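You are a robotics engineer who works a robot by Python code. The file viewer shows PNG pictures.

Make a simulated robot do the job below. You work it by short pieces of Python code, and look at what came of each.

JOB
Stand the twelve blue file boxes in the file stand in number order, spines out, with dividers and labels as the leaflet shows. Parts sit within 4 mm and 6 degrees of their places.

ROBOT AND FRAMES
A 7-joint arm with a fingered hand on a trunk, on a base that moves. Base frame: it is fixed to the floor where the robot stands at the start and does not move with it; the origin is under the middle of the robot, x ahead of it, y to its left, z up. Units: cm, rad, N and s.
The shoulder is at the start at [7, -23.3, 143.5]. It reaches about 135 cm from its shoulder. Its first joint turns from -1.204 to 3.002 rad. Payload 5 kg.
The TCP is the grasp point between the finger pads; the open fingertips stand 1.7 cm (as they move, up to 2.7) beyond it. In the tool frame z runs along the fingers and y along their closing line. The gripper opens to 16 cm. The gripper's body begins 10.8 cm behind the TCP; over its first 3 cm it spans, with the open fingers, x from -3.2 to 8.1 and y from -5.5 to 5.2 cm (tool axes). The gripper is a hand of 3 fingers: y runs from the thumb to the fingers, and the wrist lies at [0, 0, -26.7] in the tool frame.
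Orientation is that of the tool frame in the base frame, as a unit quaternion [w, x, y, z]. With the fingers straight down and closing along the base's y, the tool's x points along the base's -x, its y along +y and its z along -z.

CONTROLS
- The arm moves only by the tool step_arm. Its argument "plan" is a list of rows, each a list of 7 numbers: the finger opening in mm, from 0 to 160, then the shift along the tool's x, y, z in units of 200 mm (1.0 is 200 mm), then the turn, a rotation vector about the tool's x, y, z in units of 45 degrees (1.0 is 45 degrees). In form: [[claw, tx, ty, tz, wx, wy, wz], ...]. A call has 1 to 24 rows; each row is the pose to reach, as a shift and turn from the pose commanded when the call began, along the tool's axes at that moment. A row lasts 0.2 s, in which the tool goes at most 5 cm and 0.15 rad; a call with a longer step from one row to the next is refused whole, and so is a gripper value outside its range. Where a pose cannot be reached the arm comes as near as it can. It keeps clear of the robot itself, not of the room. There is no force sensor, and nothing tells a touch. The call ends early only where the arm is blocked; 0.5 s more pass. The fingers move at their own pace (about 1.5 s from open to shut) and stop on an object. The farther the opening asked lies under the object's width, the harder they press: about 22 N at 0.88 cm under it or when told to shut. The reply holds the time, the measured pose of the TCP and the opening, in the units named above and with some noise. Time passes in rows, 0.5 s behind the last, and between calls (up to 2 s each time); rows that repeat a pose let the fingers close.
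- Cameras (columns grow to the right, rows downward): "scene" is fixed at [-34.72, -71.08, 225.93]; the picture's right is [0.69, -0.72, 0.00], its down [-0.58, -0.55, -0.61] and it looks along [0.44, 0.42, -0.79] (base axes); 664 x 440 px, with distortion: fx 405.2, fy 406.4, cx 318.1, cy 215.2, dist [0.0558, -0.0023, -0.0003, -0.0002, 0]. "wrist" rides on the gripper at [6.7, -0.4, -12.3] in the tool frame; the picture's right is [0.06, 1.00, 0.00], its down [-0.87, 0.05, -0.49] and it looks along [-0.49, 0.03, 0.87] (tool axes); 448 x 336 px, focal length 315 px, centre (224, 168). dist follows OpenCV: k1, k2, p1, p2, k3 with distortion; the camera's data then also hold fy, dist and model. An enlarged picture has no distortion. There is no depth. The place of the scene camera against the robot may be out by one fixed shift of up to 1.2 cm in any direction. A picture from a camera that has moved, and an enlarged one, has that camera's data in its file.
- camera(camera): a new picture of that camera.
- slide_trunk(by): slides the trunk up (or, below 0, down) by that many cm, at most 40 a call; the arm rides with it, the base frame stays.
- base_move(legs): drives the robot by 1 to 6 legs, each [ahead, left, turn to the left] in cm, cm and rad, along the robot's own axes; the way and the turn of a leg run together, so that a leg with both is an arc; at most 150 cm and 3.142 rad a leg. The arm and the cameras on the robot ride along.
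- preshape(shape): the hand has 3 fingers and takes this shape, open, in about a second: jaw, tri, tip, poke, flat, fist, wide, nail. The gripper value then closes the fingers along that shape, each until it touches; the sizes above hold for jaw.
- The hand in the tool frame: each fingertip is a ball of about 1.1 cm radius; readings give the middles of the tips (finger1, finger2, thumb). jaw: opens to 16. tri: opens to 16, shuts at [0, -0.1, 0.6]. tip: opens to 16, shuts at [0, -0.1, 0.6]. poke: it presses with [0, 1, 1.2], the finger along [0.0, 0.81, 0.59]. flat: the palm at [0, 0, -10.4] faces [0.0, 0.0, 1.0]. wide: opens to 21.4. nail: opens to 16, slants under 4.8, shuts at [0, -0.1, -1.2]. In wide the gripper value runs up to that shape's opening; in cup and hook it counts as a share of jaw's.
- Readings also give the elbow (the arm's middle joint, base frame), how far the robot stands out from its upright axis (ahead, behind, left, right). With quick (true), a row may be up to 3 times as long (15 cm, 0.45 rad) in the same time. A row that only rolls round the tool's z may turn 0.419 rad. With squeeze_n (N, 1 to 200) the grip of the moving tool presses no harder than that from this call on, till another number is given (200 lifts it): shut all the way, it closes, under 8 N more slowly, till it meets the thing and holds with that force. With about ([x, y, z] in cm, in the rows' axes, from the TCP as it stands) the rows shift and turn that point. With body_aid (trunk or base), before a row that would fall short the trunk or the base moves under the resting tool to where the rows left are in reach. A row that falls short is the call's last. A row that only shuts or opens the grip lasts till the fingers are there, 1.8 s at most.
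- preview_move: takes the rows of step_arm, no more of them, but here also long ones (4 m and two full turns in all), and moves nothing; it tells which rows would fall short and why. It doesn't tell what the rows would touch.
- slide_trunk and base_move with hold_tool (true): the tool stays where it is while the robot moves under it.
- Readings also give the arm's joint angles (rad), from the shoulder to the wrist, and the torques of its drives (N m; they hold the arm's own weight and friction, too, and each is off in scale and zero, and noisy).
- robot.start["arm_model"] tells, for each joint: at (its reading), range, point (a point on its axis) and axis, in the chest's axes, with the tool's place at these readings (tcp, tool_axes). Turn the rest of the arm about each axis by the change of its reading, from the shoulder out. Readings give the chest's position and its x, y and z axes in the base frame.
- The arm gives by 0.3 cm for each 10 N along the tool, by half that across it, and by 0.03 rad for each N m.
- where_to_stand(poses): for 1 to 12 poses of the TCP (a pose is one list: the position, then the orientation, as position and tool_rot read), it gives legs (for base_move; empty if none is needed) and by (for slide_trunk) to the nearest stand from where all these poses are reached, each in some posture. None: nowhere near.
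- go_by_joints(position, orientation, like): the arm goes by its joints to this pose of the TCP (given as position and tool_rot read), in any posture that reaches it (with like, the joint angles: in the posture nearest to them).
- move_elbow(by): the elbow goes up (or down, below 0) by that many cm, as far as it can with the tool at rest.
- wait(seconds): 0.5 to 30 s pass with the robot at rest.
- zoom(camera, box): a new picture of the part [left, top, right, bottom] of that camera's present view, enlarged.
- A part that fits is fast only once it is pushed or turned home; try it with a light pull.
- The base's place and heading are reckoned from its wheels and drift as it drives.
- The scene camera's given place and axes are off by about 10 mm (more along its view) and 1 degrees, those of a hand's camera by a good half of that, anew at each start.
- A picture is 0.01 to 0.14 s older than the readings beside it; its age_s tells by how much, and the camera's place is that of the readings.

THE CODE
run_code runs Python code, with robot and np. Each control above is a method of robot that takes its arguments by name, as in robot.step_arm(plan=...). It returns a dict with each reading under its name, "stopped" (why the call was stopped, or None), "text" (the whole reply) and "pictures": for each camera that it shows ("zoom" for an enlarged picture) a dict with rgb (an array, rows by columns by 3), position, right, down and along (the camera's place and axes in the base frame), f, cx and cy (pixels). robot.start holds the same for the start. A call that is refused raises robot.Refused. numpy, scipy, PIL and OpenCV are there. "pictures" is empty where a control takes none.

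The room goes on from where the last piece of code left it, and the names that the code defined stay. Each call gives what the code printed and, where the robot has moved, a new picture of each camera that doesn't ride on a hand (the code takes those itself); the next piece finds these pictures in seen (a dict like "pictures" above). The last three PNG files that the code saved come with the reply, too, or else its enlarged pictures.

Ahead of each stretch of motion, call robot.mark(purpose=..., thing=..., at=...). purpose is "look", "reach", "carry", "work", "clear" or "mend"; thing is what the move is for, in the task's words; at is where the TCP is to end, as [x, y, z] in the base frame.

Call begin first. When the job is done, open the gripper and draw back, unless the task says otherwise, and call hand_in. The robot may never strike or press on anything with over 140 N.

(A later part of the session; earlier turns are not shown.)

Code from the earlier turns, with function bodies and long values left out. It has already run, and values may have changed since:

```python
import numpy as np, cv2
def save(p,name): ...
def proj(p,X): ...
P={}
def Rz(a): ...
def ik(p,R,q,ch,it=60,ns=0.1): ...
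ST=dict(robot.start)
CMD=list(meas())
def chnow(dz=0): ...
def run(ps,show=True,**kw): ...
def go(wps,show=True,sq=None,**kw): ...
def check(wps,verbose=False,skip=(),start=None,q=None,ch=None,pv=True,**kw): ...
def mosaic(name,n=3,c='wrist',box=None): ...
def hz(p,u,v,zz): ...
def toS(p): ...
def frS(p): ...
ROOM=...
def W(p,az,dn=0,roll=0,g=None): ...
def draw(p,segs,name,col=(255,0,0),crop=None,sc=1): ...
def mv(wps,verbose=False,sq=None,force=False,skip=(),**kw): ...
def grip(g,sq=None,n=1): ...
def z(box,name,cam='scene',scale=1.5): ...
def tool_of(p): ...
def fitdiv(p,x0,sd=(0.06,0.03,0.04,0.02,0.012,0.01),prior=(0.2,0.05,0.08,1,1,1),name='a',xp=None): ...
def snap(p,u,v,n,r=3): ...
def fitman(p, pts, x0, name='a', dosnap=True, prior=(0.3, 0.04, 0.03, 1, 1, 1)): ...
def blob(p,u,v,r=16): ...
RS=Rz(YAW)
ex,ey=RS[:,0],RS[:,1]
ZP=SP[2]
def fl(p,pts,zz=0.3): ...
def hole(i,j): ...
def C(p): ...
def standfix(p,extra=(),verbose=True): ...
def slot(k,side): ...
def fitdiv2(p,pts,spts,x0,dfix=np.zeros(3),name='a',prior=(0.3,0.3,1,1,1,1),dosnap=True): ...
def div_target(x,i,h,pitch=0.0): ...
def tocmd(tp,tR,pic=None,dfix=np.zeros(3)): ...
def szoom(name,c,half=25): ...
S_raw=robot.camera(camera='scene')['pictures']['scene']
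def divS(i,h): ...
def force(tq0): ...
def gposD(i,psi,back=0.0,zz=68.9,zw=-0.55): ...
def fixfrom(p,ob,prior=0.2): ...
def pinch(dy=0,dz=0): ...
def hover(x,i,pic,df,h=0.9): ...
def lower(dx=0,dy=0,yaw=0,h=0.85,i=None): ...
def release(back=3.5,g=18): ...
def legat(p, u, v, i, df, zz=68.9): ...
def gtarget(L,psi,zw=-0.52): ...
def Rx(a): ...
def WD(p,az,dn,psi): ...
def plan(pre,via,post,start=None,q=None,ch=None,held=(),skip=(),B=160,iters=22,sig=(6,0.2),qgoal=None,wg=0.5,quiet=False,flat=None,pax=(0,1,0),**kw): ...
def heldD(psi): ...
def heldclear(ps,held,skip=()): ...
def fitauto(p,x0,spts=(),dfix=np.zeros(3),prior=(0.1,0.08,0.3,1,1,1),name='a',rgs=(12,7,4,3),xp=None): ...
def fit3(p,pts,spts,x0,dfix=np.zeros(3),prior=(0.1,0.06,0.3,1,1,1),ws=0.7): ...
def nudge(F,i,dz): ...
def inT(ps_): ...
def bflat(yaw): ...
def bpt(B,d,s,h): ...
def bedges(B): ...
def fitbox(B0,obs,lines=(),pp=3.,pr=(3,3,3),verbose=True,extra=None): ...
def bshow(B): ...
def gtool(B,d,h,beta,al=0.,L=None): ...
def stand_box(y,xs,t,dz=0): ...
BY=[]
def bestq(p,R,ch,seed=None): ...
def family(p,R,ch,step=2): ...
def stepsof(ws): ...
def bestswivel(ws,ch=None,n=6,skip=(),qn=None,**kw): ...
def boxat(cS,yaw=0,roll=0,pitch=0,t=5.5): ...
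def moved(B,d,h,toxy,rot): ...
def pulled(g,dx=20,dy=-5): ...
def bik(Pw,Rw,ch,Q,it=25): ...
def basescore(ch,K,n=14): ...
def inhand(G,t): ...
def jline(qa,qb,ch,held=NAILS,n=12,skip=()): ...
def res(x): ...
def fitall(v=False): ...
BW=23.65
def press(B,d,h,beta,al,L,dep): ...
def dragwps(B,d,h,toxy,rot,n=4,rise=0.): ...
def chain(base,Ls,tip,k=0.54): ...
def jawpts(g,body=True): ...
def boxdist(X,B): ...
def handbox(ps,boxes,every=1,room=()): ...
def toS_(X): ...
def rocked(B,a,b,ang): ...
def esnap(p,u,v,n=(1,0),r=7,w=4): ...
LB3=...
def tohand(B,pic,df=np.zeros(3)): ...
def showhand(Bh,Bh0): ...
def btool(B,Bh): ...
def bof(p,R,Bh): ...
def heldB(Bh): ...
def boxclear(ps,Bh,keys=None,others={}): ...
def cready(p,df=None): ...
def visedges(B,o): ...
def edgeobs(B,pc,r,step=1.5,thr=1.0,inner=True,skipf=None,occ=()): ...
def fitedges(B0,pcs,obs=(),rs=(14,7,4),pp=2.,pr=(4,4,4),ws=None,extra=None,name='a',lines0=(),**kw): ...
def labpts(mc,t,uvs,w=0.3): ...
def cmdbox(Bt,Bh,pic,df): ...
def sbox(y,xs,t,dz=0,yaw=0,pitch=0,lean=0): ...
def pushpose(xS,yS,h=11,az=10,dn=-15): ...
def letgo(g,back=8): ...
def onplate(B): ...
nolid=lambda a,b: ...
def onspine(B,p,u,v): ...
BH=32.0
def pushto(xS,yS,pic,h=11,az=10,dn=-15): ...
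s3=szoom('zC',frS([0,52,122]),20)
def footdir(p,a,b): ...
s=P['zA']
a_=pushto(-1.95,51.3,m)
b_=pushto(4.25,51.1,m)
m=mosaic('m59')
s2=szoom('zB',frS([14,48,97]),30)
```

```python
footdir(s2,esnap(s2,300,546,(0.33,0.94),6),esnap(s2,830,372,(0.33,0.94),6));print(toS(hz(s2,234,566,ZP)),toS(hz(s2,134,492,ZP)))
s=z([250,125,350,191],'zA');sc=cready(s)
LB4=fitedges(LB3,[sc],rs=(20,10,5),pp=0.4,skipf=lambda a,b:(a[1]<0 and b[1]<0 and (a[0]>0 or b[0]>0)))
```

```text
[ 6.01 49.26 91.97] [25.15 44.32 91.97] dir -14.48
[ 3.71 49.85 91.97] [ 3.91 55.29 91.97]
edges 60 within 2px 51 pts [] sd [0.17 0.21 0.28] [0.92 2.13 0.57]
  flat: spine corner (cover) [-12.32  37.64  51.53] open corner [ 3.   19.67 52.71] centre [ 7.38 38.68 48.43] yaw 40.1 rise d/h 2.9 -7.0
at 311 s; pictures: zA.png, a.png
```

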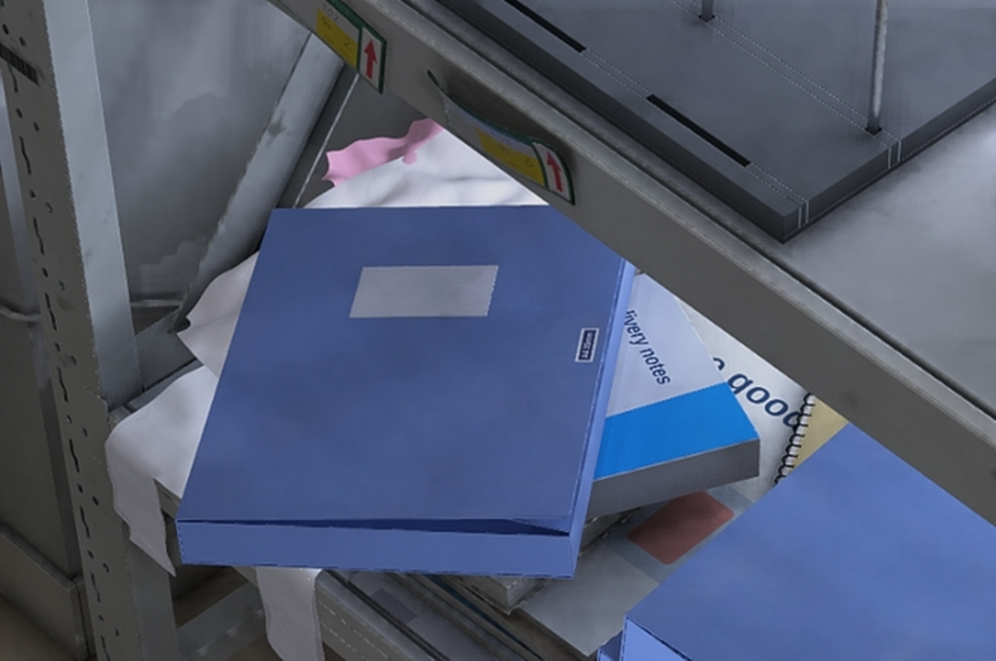

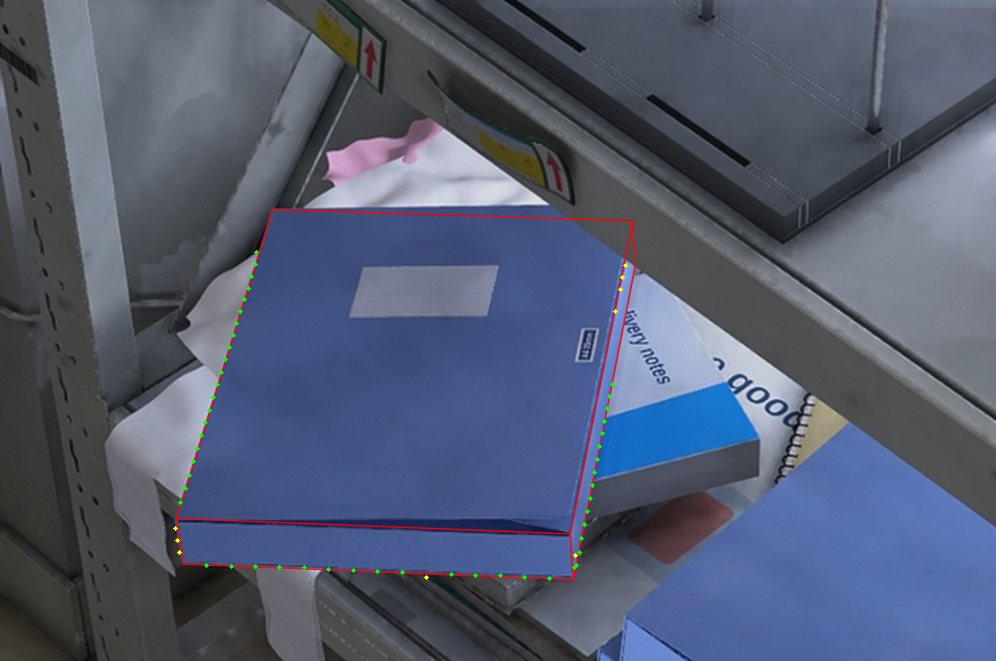

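```python
G=(3.3,13,33);gp=gtool(LB3,*G);pg=(gp[0]-gp[1][:,2]*9,gp[1],62);print(toS(gp[0]),RS.T@gp[1][:,2])
ROOM['b1']=([3.5,43,92],[28,55.5,124.5])
pre=[(CMD[0]-ex*9-ey*1,CMD[1],16)]
via=[W([-17,48,93],10,-5,-20,30),W([-20,44,66],0,0,-70,55)]
wp,qe,c=plan(pre,via,[(pg[0]-ex*5+[0,0,1],pg[1],62),pg],held=jawpts(60,False),cl=5,sig=(3,0.12))
ps,qe,ok=check(wp,True);handbox(ps,{'LB':LB3},3,('postL','mid','low','green'))
check([gp],start=pg[:2],q=qe);handbox([gp+(62,)],{'LB':LB3},1,('low',))
```

```text
[-0.86 43.46 48.35] [ 0.96 -0.29 -0.02]
cost 3.6 margin 0.12 self 11.0 clr -0.4 err 0.2 qend [ 0.78  0.3  -0.58  0.5   1.22 -0.51  0.44]
  via [-22.  48.  89.] az 25 dn -21 y_z 0.34
  via [-31.  47.  80.] az 27 dn -24 y_z 0.55
0 [ 85.  75. 104.] [ 0.92  0.61 -0.3   1.21  0.62 -0.51  1.79] e 0.00 self 17.0 elb [26. 41. 75.] clr 11 mid 14
3 [ 75.  74. 102.] [ 0.75  0.65 -0.32  1.5   0.74 -0.6   1.68] e 0.00 self 17.1 elb [24. 36. 70.] clr 19 mid 14
6 [66. 73. 94.] [ 0.52  0.75 -0.37  1.69  0.79 -0.53  1.63] e 0.00 self 18.1 elb [21. 25. 66.] clr 21 green 12
9 [58. 72. 85.] [ 0.35  0.79 -0.45  1.81  0.91 -0.41  1.46] e 0.00 self 18.7 elb [17. 19. 64.] clr 16 green 12
12 [54. 72. 77.] [ 0.29  0.76 -0.53  1.81  1.04 -0.39  1.16] e 0.00 self 17.9 elb [15. 19. 61.] clr 12 green 12
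15 [58. 71. 69.] [ 0.34  0.67 -0.55  1.68  1.12 -0.52  0.85] e 0.00 self 16.5 elb [14. 23. 59.] clr 10 green 12
18 [62. 71. 62.] [ 0.43  0.56 -0.57  1.45  1.23 -0.6   0.54] e 0.00 self 14.4 elb [13. 31. 58.] clr 11 green 11
21 [66. 70. 54.] [ 0.57  0.43 -0.59  1.08  1.33 -0.61  0.32] e 0.00 self 12.3 elb [13. 41. 58.] clr 11 green 9
24 [73. 70. 49.] [ 0.75  0.3  -0.58  0.56  1.24 -0.53  0.41] e 0.00 self 11.2 elb [14. 52. 63.] clr 9 green 7
25 [74. 70. 49.] [ 0.78  0.3  -0.58  0.5   1.22 -0.51  0.45] e 0.00 self 11.2 elb [14. 53. 64.] clr 9 green 7
rows 26 min self 11.2 margin 0.13 err 0.000 clr 9 green 7 qend [ 0.78  0.3  -0.58  0.5   1.22 -0.51  0.45]
every row is in reach
0 [  0.9  52.1 104.3] g 16 LB 43.5(29) postL 2.3(19) mid 7.4(13) low 57.7(32) green 45.1(29) zmin 92.3
3 [ -8.9  50.7 101.7] g 18 LB 42.7(32) postL 8.3(16) mid 8.6(8) low 57.0(32) green 35.2(29) zmin 89.1
6 [-17.1  48.8  93.6] g 26 LB 35.6(32) postL 16.1(16) mid 12.3(8) low 51.7(32) green 26.7(29) zmin 79.3
9 [-25.5  47.4  85.1] g 40 LB 31.7(32) postL 24.1(16) mid 20.4(8) low 48.5(32) green 20.3(29) zmin 69.7
12 [-29.1  46.9  77.1] g 56 LB 30.0(32) postL 27.3(16) mid 24.7(8) low 44.3(18) green 16.1(29) zmin 63.0
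15 [-25.3  46.7  69.4] g 57 LB 21.3(16) postL 23.7(16) mid 23.7(8) low 35.1(18) green 16.7(29) zmin 59.6
18 [-21.1  46.4  61.7] g 59 LB 13.3(16) postL 20.5(16) mid 24.1(0) low 26.0(16) green 19.5(29) zmin 53.8
21 [-16.9  46.2  54. ] g 61 LB 8.2(16) postL 17.2(0) mid 27.0(2) low 17.5(16) green 24.0(29) zmin 46.1
24 [-10.4  46.1  48.7] g 62 LB 3.7(8) postL 12.4(0) mid 28.8(10) low 9.4(16) green 31.3(29) zmin 40.9
25 [-9.5 46.1 48.5] g 62 LB 3.1(8) postL 12.0(0) mid 28.7(10) low 8.5(16) green 32.2(29) zmin 40.7
rows 5 min self 11.3 margin 0.05 err 0.000 clr 1 pileL 14 qend [ 0.96  0.32 -1.14  0.08  0.78 -0.8   1.14]
0 [-0.9 43.5 48.3] g 62 LB 1.4(0) low 3.5(18) zmin 40.5
at 311 s; pictures: scene
```

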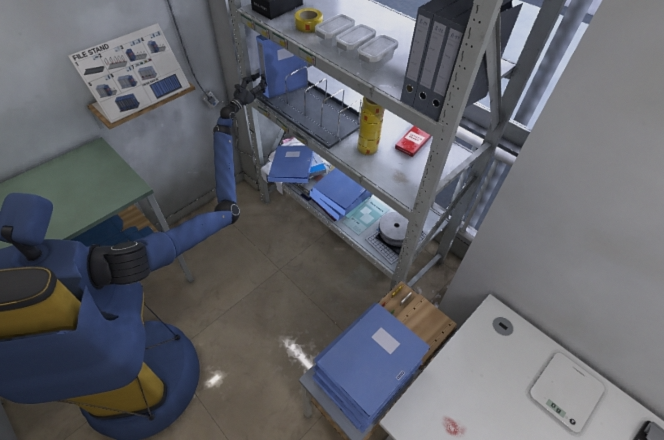

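```python
for G in [(3.3,13,42),(3.2,12,45),(3.2,11.5,40)]:
    gp=gtool(LB3,*G);q,e=ik(*gp,[0.78,0.4,-0.58,0.6,1.1,-0.5,0.45],chnow());print(G,q.round(2),e)
    handbox([gtool(sbox(BY[1],-0.9,3.5),*G)+(55,)],{},1,('mid',))
ROOM['mid']=([-2.2,-58,83],[45,66,90.5]);ROOM['plate']=([0.2,0,90],[29,57,92])
G=(3.2,12.5,43);gp=gtool(LB3,*G);pg=(gp[0]-gp[1][:,2]*9,gp[1],62)
handbox([gtool(sbox(BY[1],-0.9,3.5),*G)+(55,)],{},1,('mid','plate'))
via=[W([-17,48,93],12,-8,-20,30),W([-21,45,68],8,-5,-70,55)]
wp,qe,c=plan(pre,via,[(pg[0]-ex*5+[0,0,1],pg[1],62),pg],held=jawpts(60,False),cl=5,sig=(2,0.08),skip=('pileL',))
ps,qe,ok=check(wp,False);handbox(ps,{'LB':LB3},3,('postL','mid','low','green'))
check([gp],start=pg[:2],q=qe);
```

```text
(3.3, 13, 42) [ 0.76  0.42 -0.57  0.52  0.94 -0.44  0.6 ] 6.927359306969721e-07
0 [  2.   47.5 104.6] g 55 mid 1.2(32) zmin 81.5
(3.2, 12, 45) [ 0.68  0.47 -0.53  0.69  0.92 -0.46  0.55] 1.5393178251270132e-05
0 [  1.9  47.5 103.6] g 55 mid 0.7(32) zmin 79.5
(3.2, 11.5, 40) [ 0.74  0.42 -0.56  0.56  1.   -0.47  0.55] 2.9356281710647636e-05
0 [  1.9  47.5 103.1] g 55 mid 1.8(32) zmin 80.8
0 [  1.9  47.5 104.1] g 55 mid 1.3(32) plate 3.3(32) zmin 80.7
cost 1.5 margin 0.18 self 14.2 clr 5.1 err 0.0 qend [ 0.63  0.53 -0.8   0.9   1.15 -0.74  0.52]
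  via [-10.  50.  90.] az 7 dn -13 y_z 0.37
  via [-12.  48.  68.] az 1 dn -5 y_z 0.87
rows 21 min self 14.1 margin 0.20 err 0.000 clr 11 pileL 14 qend [ 0.63  0.53 -0.79  0.9   1.15 -0.74  0.52]
every row is in reach
0 [  1.   52.1 104.3] g 16 LB 43.5(29) postL 2.3(19) mid 8.6(32) low 57.6(32) green 45.2(29) zmin 92.3
3 [ -6.8  51.1 101.2] g 18 LB 42.5(32) postL 6.6(16) mid 9.0(8) low 56.4(32) green 36.8(29) zmin 89.4
6 [-9.5 50.2 90.8] g 29 LB 33.3(32) postL 8.6(16) mid 5.2(8) low 48.2(32) green 31.9(29) zmin 79.9
9 [-10.9  49.   79.5] g 42 LB 24.6(32) postL 10.3(16) mid 7.3(8) low 37.9(20) green 30.0(29) zmin 70.3
12 [-12.3  47.6  68.4] g 54 LB 15.3(18) postL 12.5(16) mid 13.2(0) low 26.8(18) green 28.4(29) zmin 60.9
15 [-13.8  45.9  58.4] g 59 LB 7.0(16) postL 15.8(0) mid 21.7(2) low 18.7(18) green 26.7(29) zmin 50.5
18 [-13.2  44.3  49.9] g 62 LB 4.3(8) postL 15.5(0) mid 28.6(10) low 12.3(16) green 27.5(29) zmin 42.2
20 [-10.2  44.3  48.8] g 62 LB 2.3(8) postL 13.9(0) mid 28.5(10) low 9.3(16) green 30.5(29) zmin 41.1
rows 5 min self 14.1 margin 0.33 err 0.000 clr 2 pileL 14 qend [ 0.75  0.49 -0.76  0.6   0.93 -0.6   0.71]
at 311 s; pictures: scene
```

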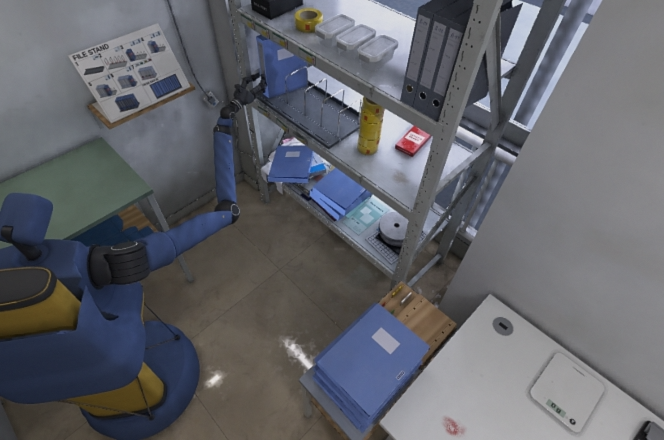

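```python
G=(3.2,13,41);gp=gtool(LB3,*G);pg=(gp[0]-gp[1][:,2]*10,gp[1],62)
wp=pre+[W([-13,50,90],8,-13,-22,30),W([-15,48,68],3,-5,-62,55),(pg[0]-ex*5+[0,0,2],pg[1],62),pg]
ps,qe,ok=check(wp,False);handbox(ps,{'LB':LB3},4,('postL','mid','low','green'))
_,qe,_=check([gp],start=pg[:2],q=qe)
if ok:
    robot.mark(purpose='reach',thing='thin file box of the left pile',at=list(map(float,gp[0])))
    run(ps);m=mosaic('m60');s2=szoom('zB',frS([14,48,97]),30)
```

```text
rows 21 min self 13.5 margin 0.16 err 0.000 clr 12 pileL 14 qend [ 0.65  0.48 -0.78  0.84  1.19 -0.72  0.48]
every row is in reach
0 [  0.9  52.1 104.3] g 16 LB 43.5(29) postL 2.3(19) mid 8.7(32) low 57.7(32) green 45.1(29) zmin 92.3
4 [-9.6 50.7 98.2] g 22 LB 40.0(32) postL 8.6(16) mid 8.1(8) low 54.5(32) green 33.3(29) zmin 86.6
8 [-13.6  49.4  83.6] g 37 LB 28.7(32) postL 12.1(16) mid 9.4(8) low 43.2(20) green 27.6(29) zmin 73.7
12 [-14.9  48.   68.9] g 54 LB 16.8(18) postL 14.2(16) mid 14.8(0) low 28.5(18) green 25.8(29) zmin 61.5
16 [-15.6  45.9  55.9] g 60 LB 7.2(16) postL 16.5(0) mid 24.6(2) low 17.9(16) green 25.0(29) zmin 48.0
20 [-10.8  45.1  48.7] g 62 LB 3.0(8) postL 13.5(0) mid 28.8(10) low 9.7(16) green 30.1(29) zmin 41.0
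rows 5 min self 13.5 margin 0.30 err 0.000 clr 2 pileL 14 qend [ 0.79  0.44 -0.74  0.49  0.94 -0.57  0.72]
t 316.4 pos [72.32 68.68 48.81] err [0.05 0.08 0.07] [-0.05  0.19  0.18] open 6.26 elbow [16.46, 40.52, 61.86] q [ 0.65  0.49 -0.78  0.88  1.21 -0.73  0.45]
at 316 s; pictures: scene, m60.png, zB.png
```

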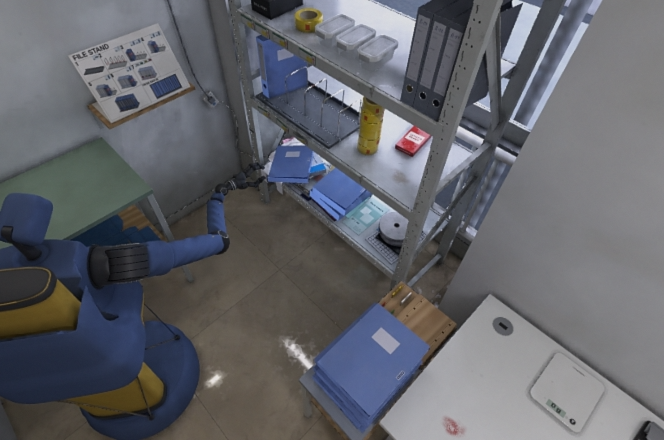

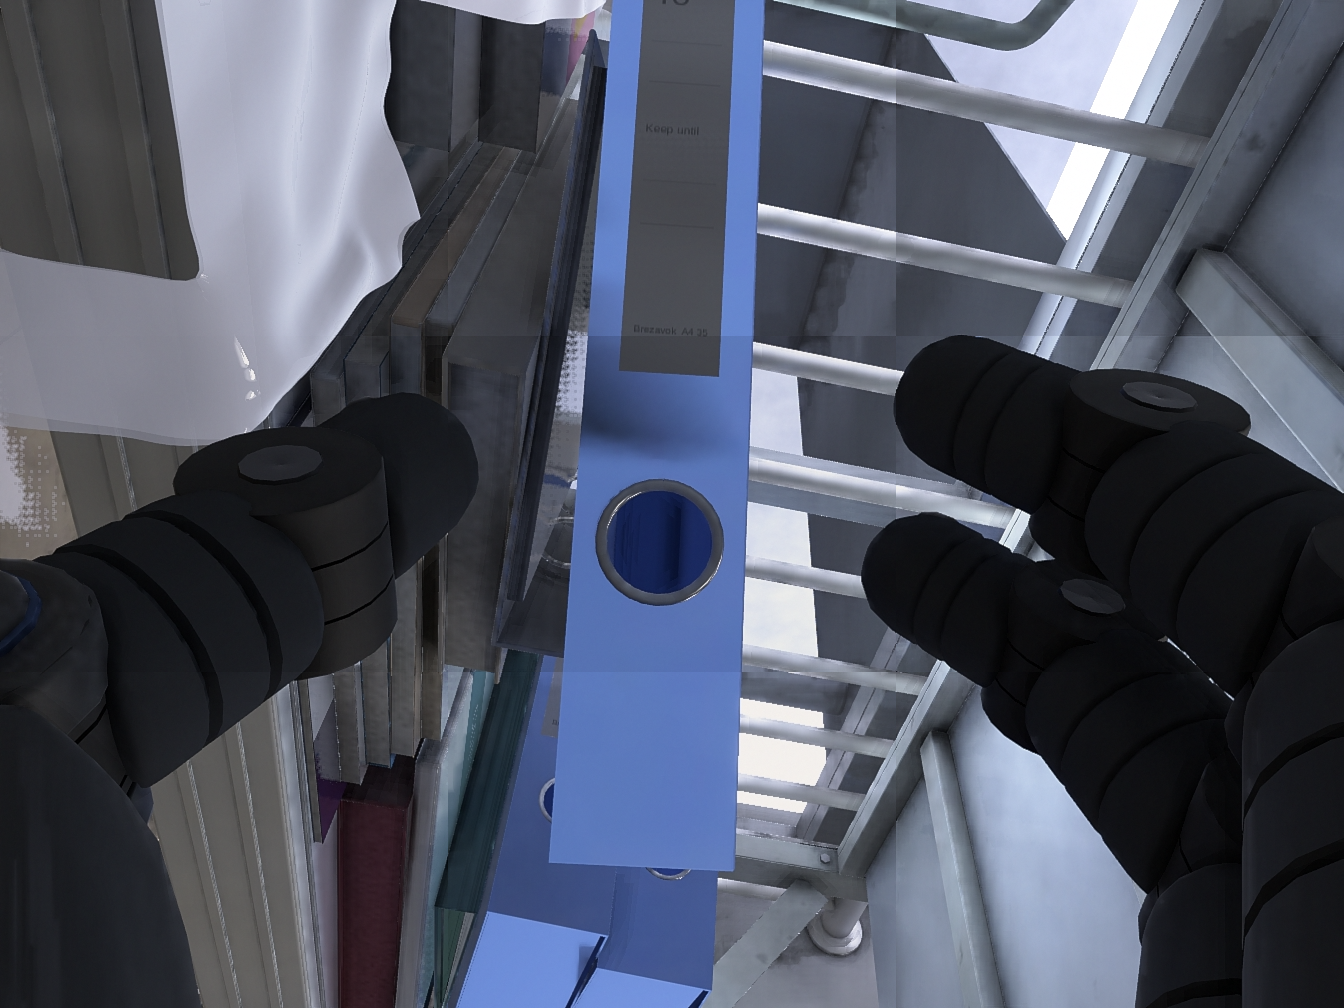

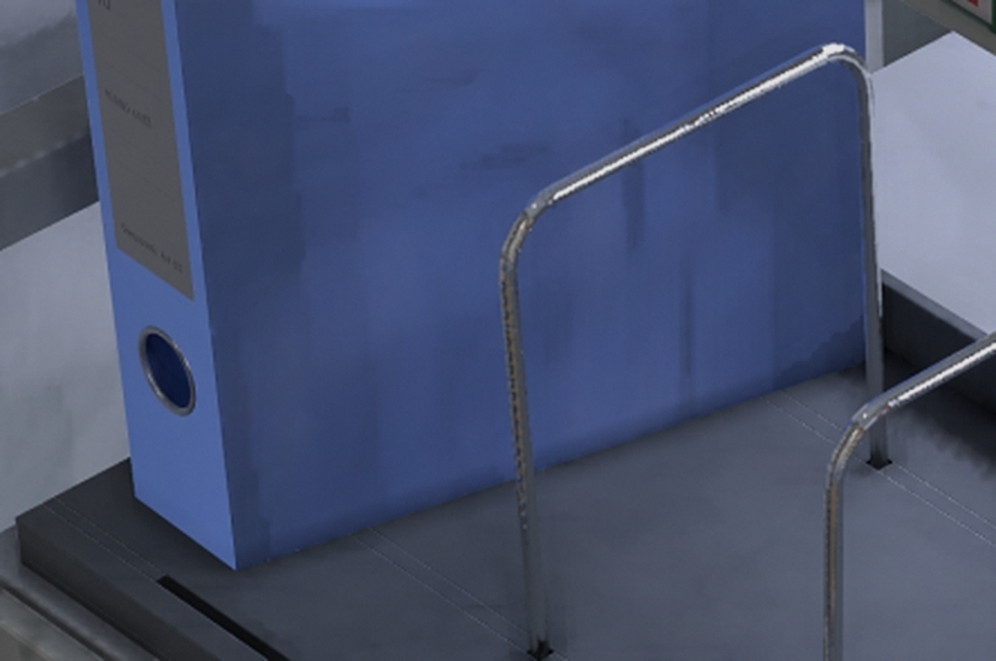

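```python
m=P['m60'];mc=cready(m)
spine_only=lambda a,b:a[0]>0 or b[0]>0
LB5=fitedges(LB3,[mc],[(mc,(0,1,0),550,862,0.5),(mc,(0,-1,0),735,870,0.5)],pp=0.4,pr=(0.5,0.5,0.5),step=0.7,skipf=spine_only,name='')
print([onspine(LB5,mc,*uv) for uv in[(659.5,541.5),(619,370),(719,376)]])
gp=gtool(LB5,*G);tp,tR=tocmd(*gp,m)
ok=mv([(tp,tR,58)],v=2.2)
grip(0,200);print(ST['fingertips'])
Bh=inhand(G,3.5);hb=heldB(Bh)
ROOM['pileL']=([-1,19,0],[30,58,48])
pre=[(CMD[0]+[0,0,2.5]-ex*1,CMD[1]),(CMD[0]+[0,0,4.5]-ex*8-ey*2,Rz(0.1)@CMD[1]),(CMD[0]+[0,0,8]-ex*20-ey*6,Rz(0.35)@CMD[1])]
via=[btool(boxat([-19,42,70],-10,78,t=3.5),Bh),btool(boxat([-18,44,97],-5,30,t=3.5),Bh)]
hov=btool(sbox(BY[1]-0.5,-22.5,3.5,2.8,pitch=-2),Bh)
post=[btool(sbox(BY[1]-1,-27,3.5,3.5,pitch=-2),Bh),hov]
wp,qe,c=plan(pre,via,post,held=hb,cl=4,sig=(4,0.15))
ps,qe,ok=check(wp,False,v=3.5,w=0.1);print(boxclear(ps[2:],Bh))
check([btool(sbox(BY[1],-1,3.5),Bh)],start=hov,q=qe);
```

```text
edges 56 within 2px 56 pts [-0.7  0.  -0.3  0.2] sd [0.06 0.09 0.02] [0.38 0.33 0.44]
  flat: spine corner (cover) [-12.08  37.56  51.28] open corner [ 3.14 19.5  52.53] centre [ 7.63 38.48 48.22] yaw 39.8 rise d/h 3.0 -7.0
[array([-0.01,  6.2 ]), array([1.03, 9.76]), array([-1.06,  9.77])]
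rows 7 min self 13.4 margin 0.29 err 0.000 clr 2 pileL 14 qend [ 0.79  0.44 -0.74  0.47  0.94 -0.56  0.72]
every row is in reach
t 318.1 pos [82.12 66.03 48.14] err [0.04 0.1  0.  ] [-0.08 -0.01  0.12] open 5.79 elbow [18.48, 45.96, 65.63] q [ 0.78  0.44 -0.71  0.52  0.97 -0.56  0.67]
t 319.9 pos [82.11 66.03 48.13] err [ 0.03  0.1  -0.01] [0.07 0.21 0.34] open 3.24 elbow [18.24, 46.25, 65.29] q [ 0.77  0.44 -0.71  0.53  0.96 -0.56  0.67]
[[1.44, 2.71, 0.6], [-1.48, 2.69, 0.61], [0.07, -2.52, 0.37]]
cost 1.8 margin 0.23 self 13.9 clr 3.9 err 0.2 qend [ 0.74  0.65 -0.5   1.54  1.16 -0.17  1.51]
  via [-31.  44.  75.] az 21 dn -19 y_z 0.84
  via [-30.  46.  99.] az 11 dn -38 y_z 0.33
rows 28 min self 13.5 margin 0.22 err 0.000 clr 10 green 12 qend [ 0.74  0.65 -0.51  1.53  1.17 -0.18  1.52]
every row is in reach
[(-0.7, 'pileL', 0), (2.4, 'b1', 25), (2.4, 'mid', 11), (2.4, 'postL', 1), (3.6, 'plate', 25)]
rows 8 min self 16.9 margin 0.31 err 0.000 clr 5 mid 14 qend [ 0.99  0.59 -0.47  0.87  0.95  0.04  1.9 ]
at 320 s; pictures: scene
```

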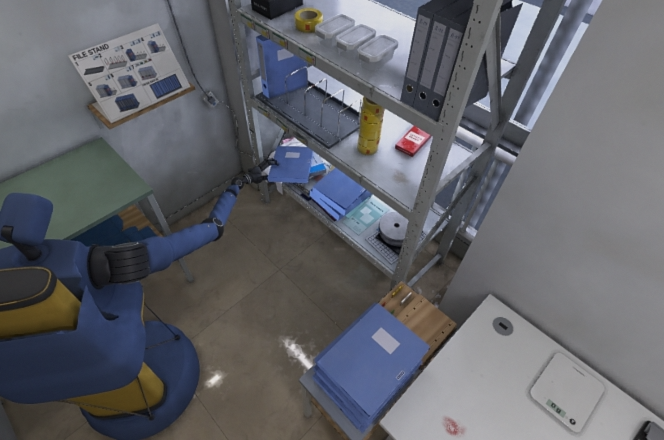

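```python
robot.mark(purpose='carry',thing='thin file box',at=list(map(float,btool(sbox(BY[1],-1,3.5),Bh)[0])))
run(ps);print(ST['fingertips'])
def athover(name,Bh,df,box=None):
    m=mosaic(name);pT,RT_=tool_of(m);Bp=bof(pT+df,RT_,Bh);bshow(Bp)
    uv=proj(C(S_raw),[bpt(Bp,d,0,h) for d in(0,BW) for h in(0,BH)]);c=(uv.min(0)+uv.max(0))/2;hh=(uv.max(0)-uv.min(0))[1]/2+8
    s=z([c[0]-hh*1.5,c[1]-hh,c[0]+hh*1.5,c[1]+hh],'zA',scale=2);P['s_'+name]=s
    return m,s,Bp
df=np.array([0.1,0.22,-0.05])
m,s,Bp=athover('m61',Bh,df);n=szoom('n1',bpt(Bp,0,0,28),12)
```

```text
t 327.4 pos [ 63.13  71.21 107.46] err [ 0.01 -0.13 -0.04] [0.22 0.32 0.22] open 3.16 elbow [22.88, 35.98, 68.51] q [ 0.73  0.63 -0.48  1.56  1.16 -0.17  1.48]
[[1.5, 2.68, 0.67], [-1.55, 2.69, 0.47], [0.03, -2.36, 0.37]]
  upright: spine foot [-22.59  47.31  94.73] back foot [ 1.05 47.3  95.47] yaw -0.03 nose-down -1.80 lean-left -0.33
at 327 s; pictures: scene, m61.png, zA.png, n1.png
```

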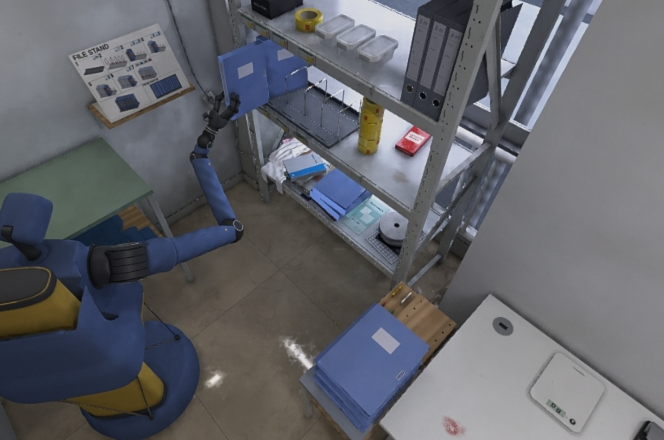

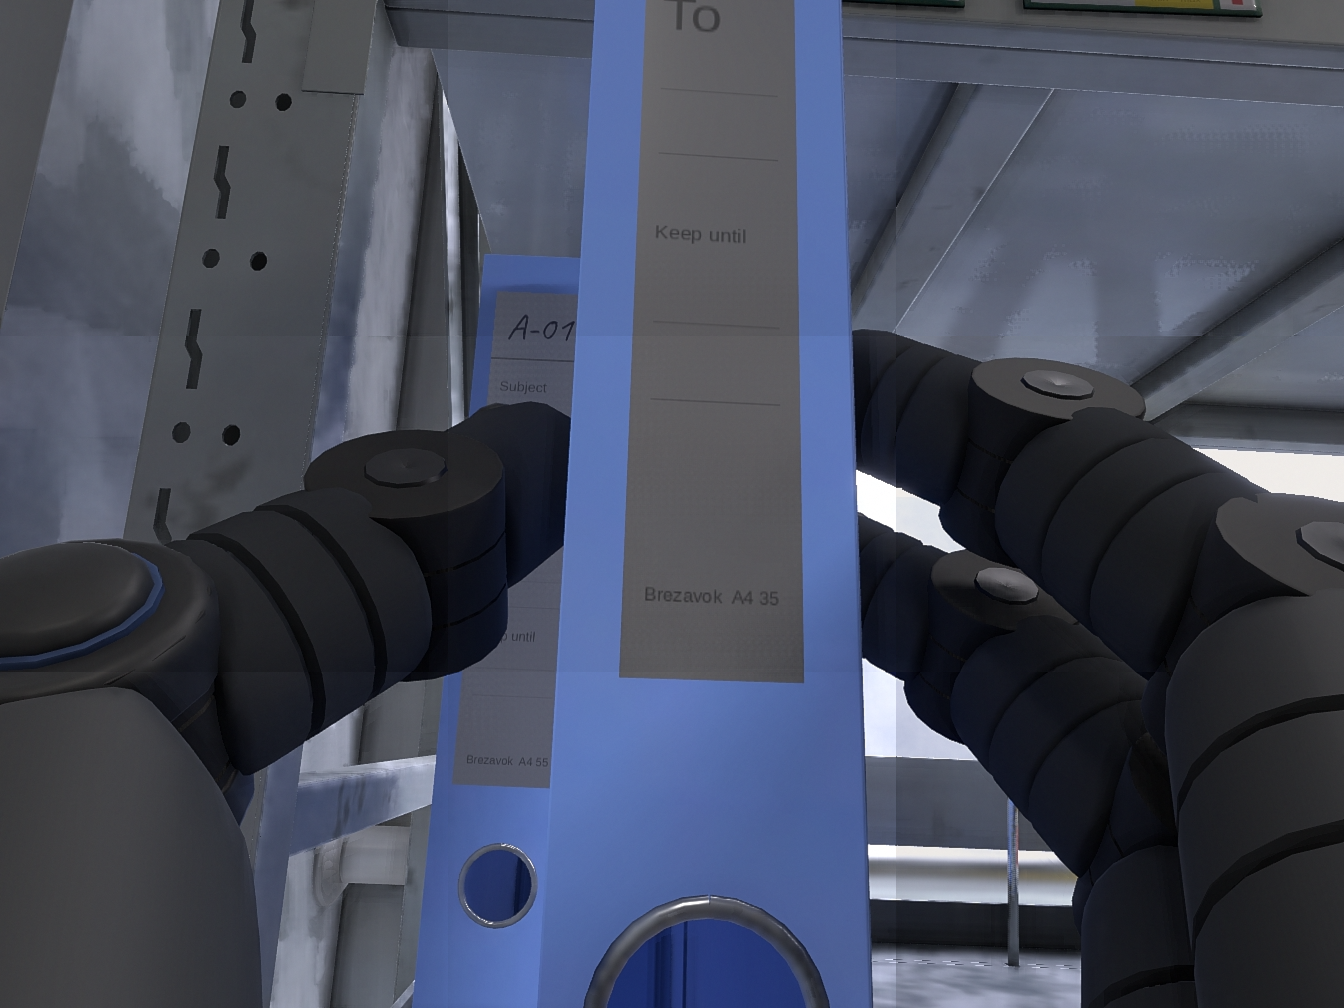

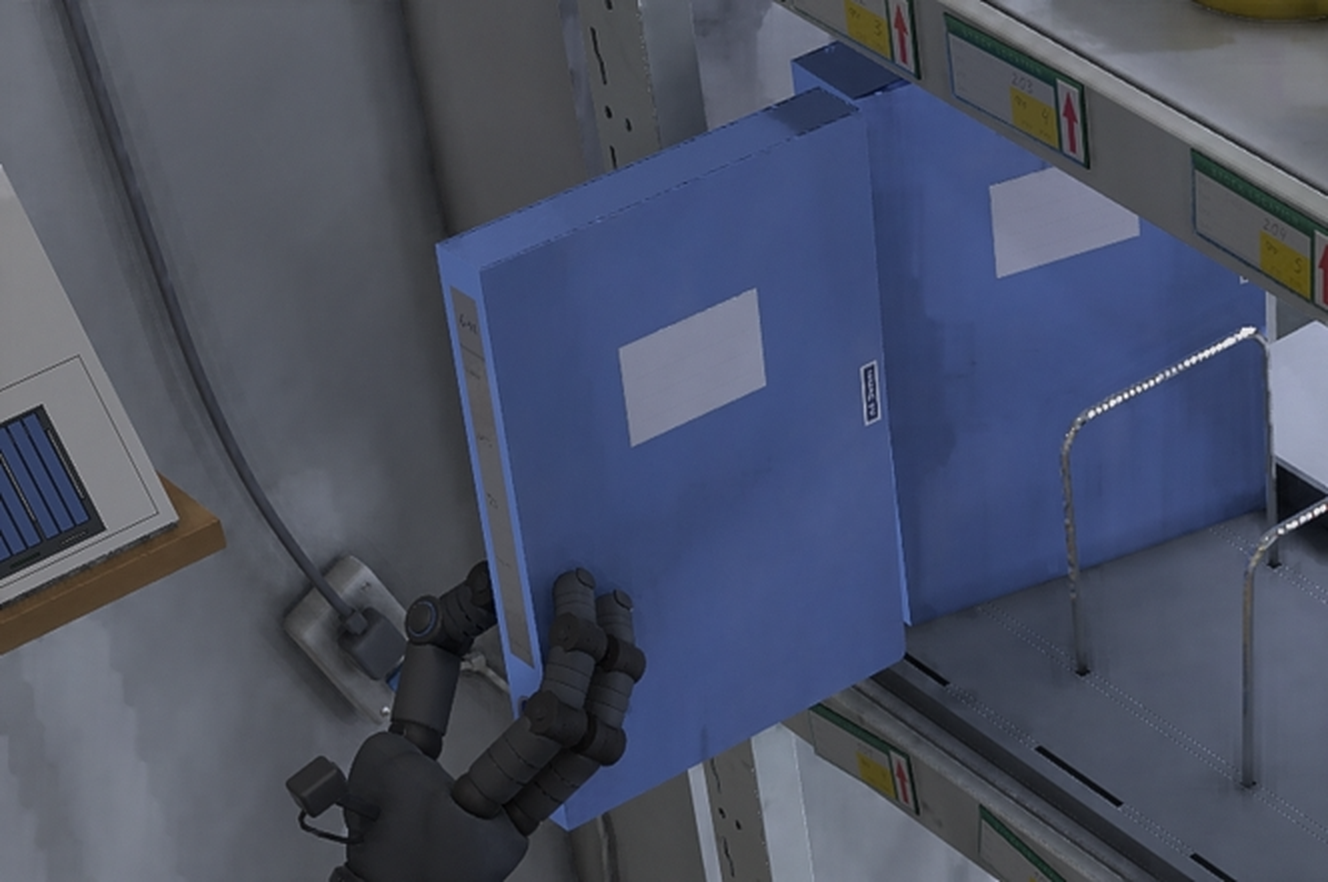

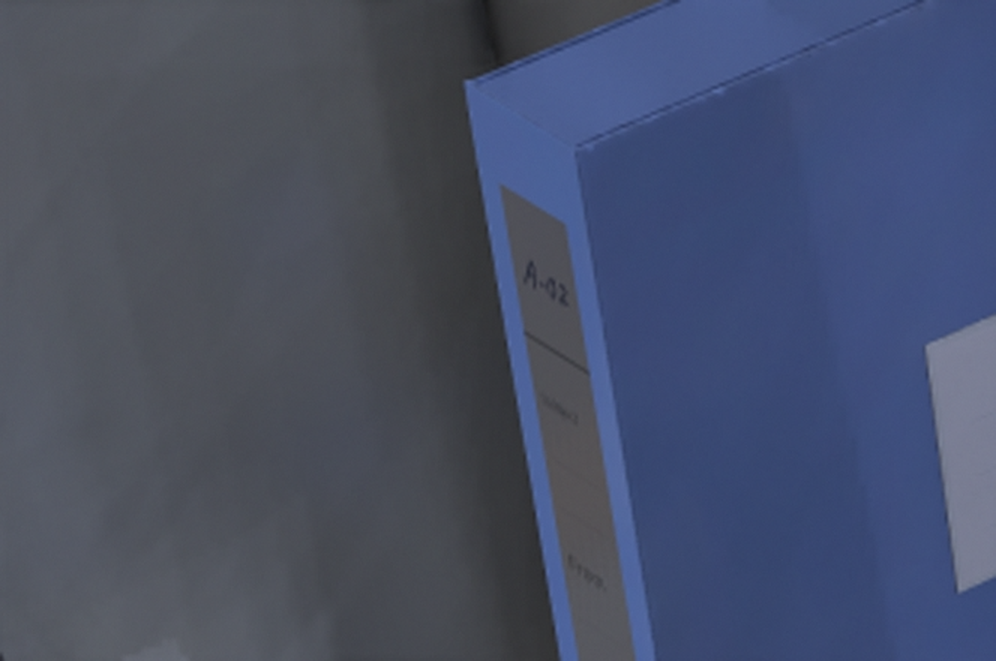

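```python
m=P['m61'];s=P['zA'];sc=cready(s);mc=cready(m,df)
def lab2(mc,t,l,r,h=9.77,w=0.3):a=(t/2-0.68)/(t/2);return [(mc,(0,a,h),*l,w),(mc,(0,-a,h),*r,w)]
lab=lab2(mc,3.5,(619,677),(804,682))
Bw=fitedges(Bp,[mc],lab,rs=(25,10,4),step=0.6,skipf=spine_only,pr=(1,4,0.7),name='')
B2=fitedges(Bw,[sc,mc],lab,rs=(16,8,4),ws=[0.35,0.08],pr=(2,4,2),name='ab',step=1.0)
Bs=fitedges(B2,[sc],rs=(4,),pp=0.25,name='')
print(proj(mc,hole(2,1)))
B1w=fitbox(sbox(52.57,3.8,5.5,yaw=-4.5),[(mc,(0,1,BH),484,254),(mc,(0,0.76,9.77),453,783.5),(mc,(0,0,6.22),497.5,885.5),(mc,(0,0.76,30.3),495.5,291.5)],pp=0.5,pr=(0.2,0.2,0.5))
print(toS(hz(P['zB'],236,570,ZP)),toS(hz(P['zB'],136,497,ZP)))
```

```text
edges 41 within 2px 41 pts [-0.9 -0.1 -0.1  0.1] sd [0.14 0.03 0.03] [0.12 0.6  0.7 ]
  upright: spine foot [-23.49  46.87  94.87] back foot [ 0.13 46.87 93.7 ] yaw -0.01 nose-down 2.82 lean-left 0.85
edges 153 within 2px 126 pts [-0.7  0.1  1.1  0.6] sd [0.05 0.04 0.02] [0.21 0.19 0.2 ]
  upright: spine foot [-23.67  46.92  94.84] back foot [-0.05 47.08 93.71] yaw 0.40 nose-down 2.75 lean-left 0.53
edges 95 within 2px 83 pts [] sd [0.12 0.18 0.13] [0.25 0.23 0.28]
  upright: spine foot [-23.68  46.78  94.81] back foot [-0.05 47.05 93.79] yaw 0.66 nose-down 2.49 lean-left 0.38
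[[1009.22  961.64]]
res [ 0.1  0.6 -1.3  0.4  0.8 -0.4  0.4 -0.7] sd [0.11 0.04 0.02] [0.09 0.19 0.5 ]
  upright: spine foot [ 4.04 52.3  91.84] back foot [27.62 50.43 91.85] yaw -4.54 nose-down -0.02 lean-left 0.09
[ 3.62 49.64 91.97] [ 3.78 55.02 91.97]
at 327 s; pictures: a.png, b.png
```

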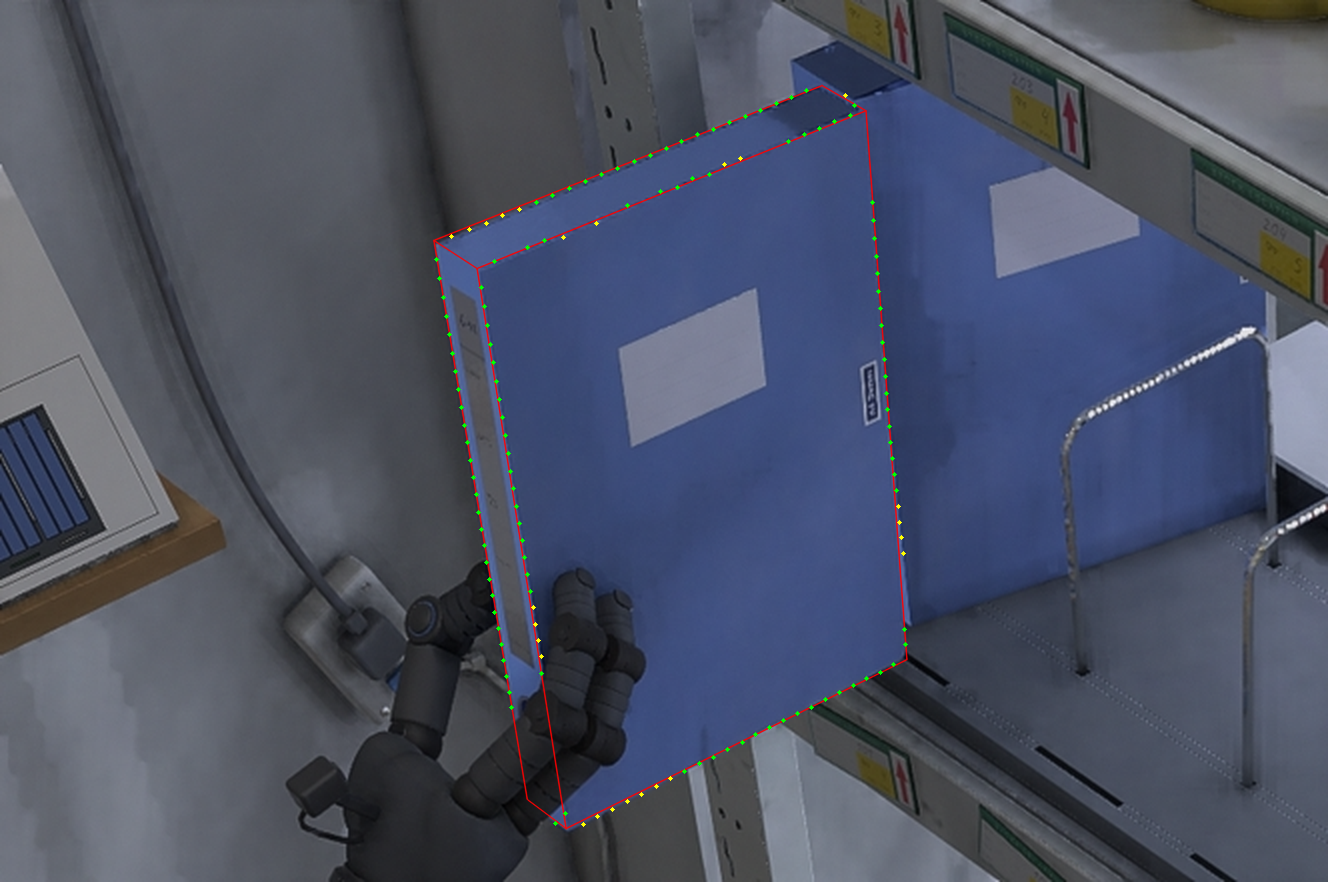

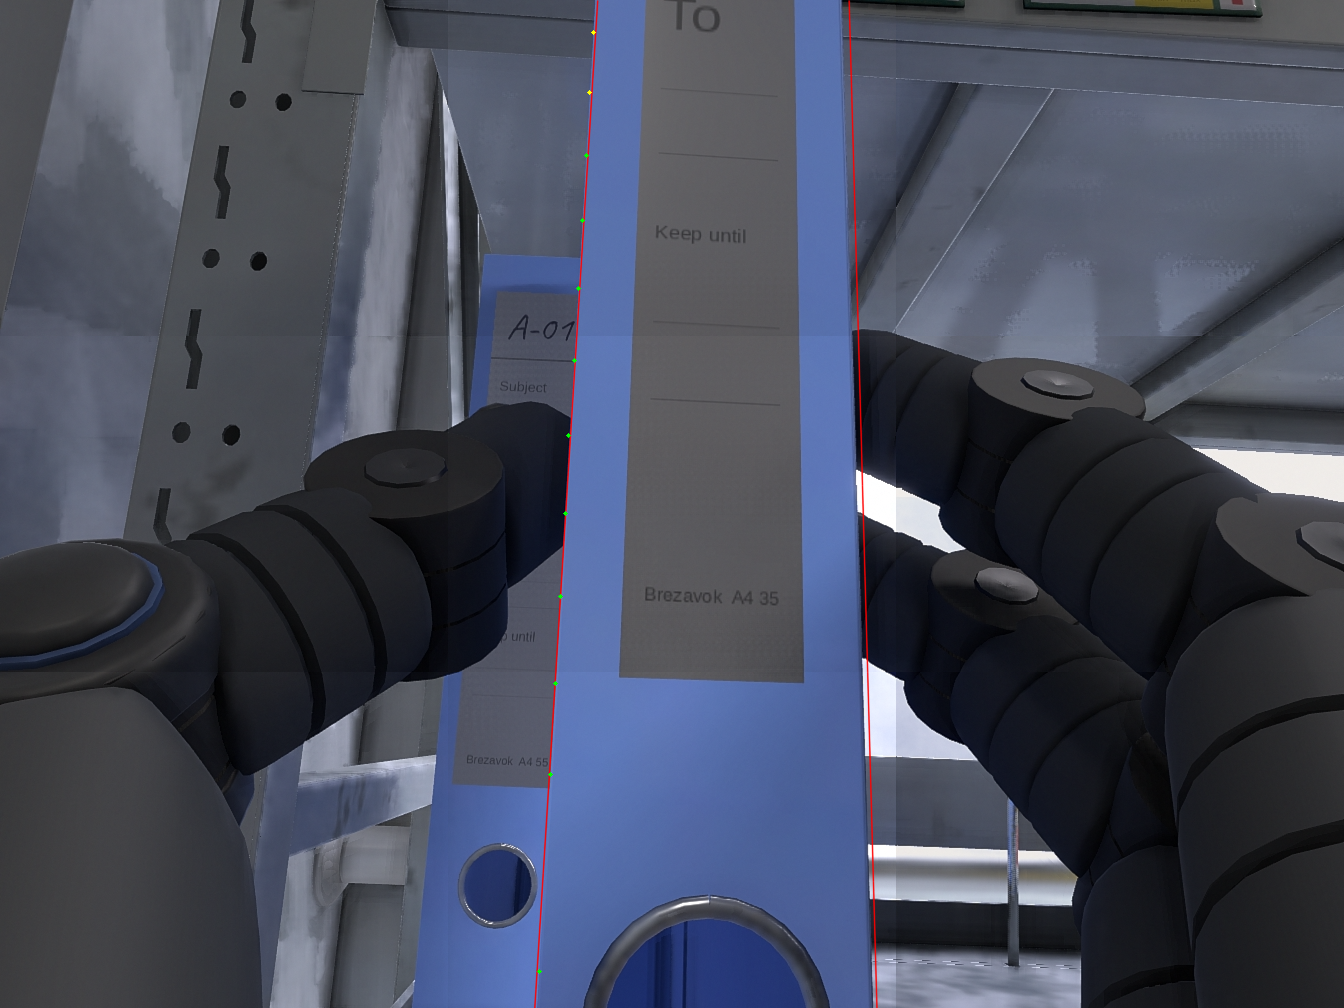

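```python
Bh=tohand(B2,m,df);showhand(Bh,inhand(G,3.5))
BOX={1:sbox(52.3,3.7,5.5,yaw=-4.5)}
for xs in(-0.6,-1.0):handbox([btool(sbox(47.6,xs,3.5,0.3),Bh)+(g,) for g in(33,54)],{'b1':BOX[1]},1,('mid','plate'))
def cb(y,xs,dz,yaw=0,pitch=-0.5,lean=0):return cmdbox(sbox(y,xs,Bh[2],dz,yaw,pitch,lean),Bh,m,df)
wp=[cb(47.0,-21,1.5),cb(47.0,-17,0.8),cb(47.45,-8,0.6),cb(47.8,-1.1,0.5,0.3)]
ps,qe,ok=check(wp,v=1.8,w=0.04,blend=2)
if ok:
    run(ps);m2=mosaic('m62');s=z([220,40,340,130],'zA',scale=2);sc=cready(s)
    Bp=bof(tool_of(m2)[0]+df,tool_of(m2)[1],Bh);bshow(Bp)
    B3=fitedges(Bp,[sc],pp=0.15,pr=(0.5,2,2),skipf=lambda a,b:a[2]==BH and b[2]==BH)
```

```text
in hand: turn about box axes (d,left,up) [-0.87  4.54  0.45] TCP in box [ 2.87  0.18 12.76]
0 [  2.3  47.8 105. ] g 33 b1 -0.2(16) mid 1.0(32) plate 2.4(32) zmin 80.8
1 [  2.3  47.8 105. ] g 54 b1 -0.1(16) mid 1.0(32) plate 2.4(32) zmin 80.8
0 [  1.9  47.8 105. ] g 33 b1 0.2(16) mid 1.3(32) plate 2.8(32) zmin 80.8
1 [  1.9  47.8 105. ] g 54 b1 0.3(16) mid 1.3(32) plate 2.8(32) zmin 80.8
rows 15 min self 16.5 margin 0.32 err 0.000 clr 4 mid 14 qend [ 1.02  0.55 -0.44  0.76  0.97  0.21  1.93]
every row is in reach
t 330.9 pos [ 85.02  70.4  105.29] err [ 0.06  0.19 -0.02] [-0.22  0.11  0.33] open 3.16 elbow [26.2, 45.78, 77.76] q [ 1.01  0.55 -0.44  0.81  0.97  0.18  1.91]
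  upright: spine foot [-1.11 47.82 92.3 ] back foot [22.54 47.96 92.53] yaw 0.35 nose-down -0.57 lean-left 0.45
edges 51 within 2px 34 pts [] sd [0.12 0.13 0.11] [0.47 0.41 0.51]
  upright: spine foot [-1.29 47.98 92.33] back foot [22.35 47.36 92.02] yaw -1.49 nose-down 0.76 lean-left 0.57
at 331 s; pictures: scene, m62.png, zA.png, a.png
```

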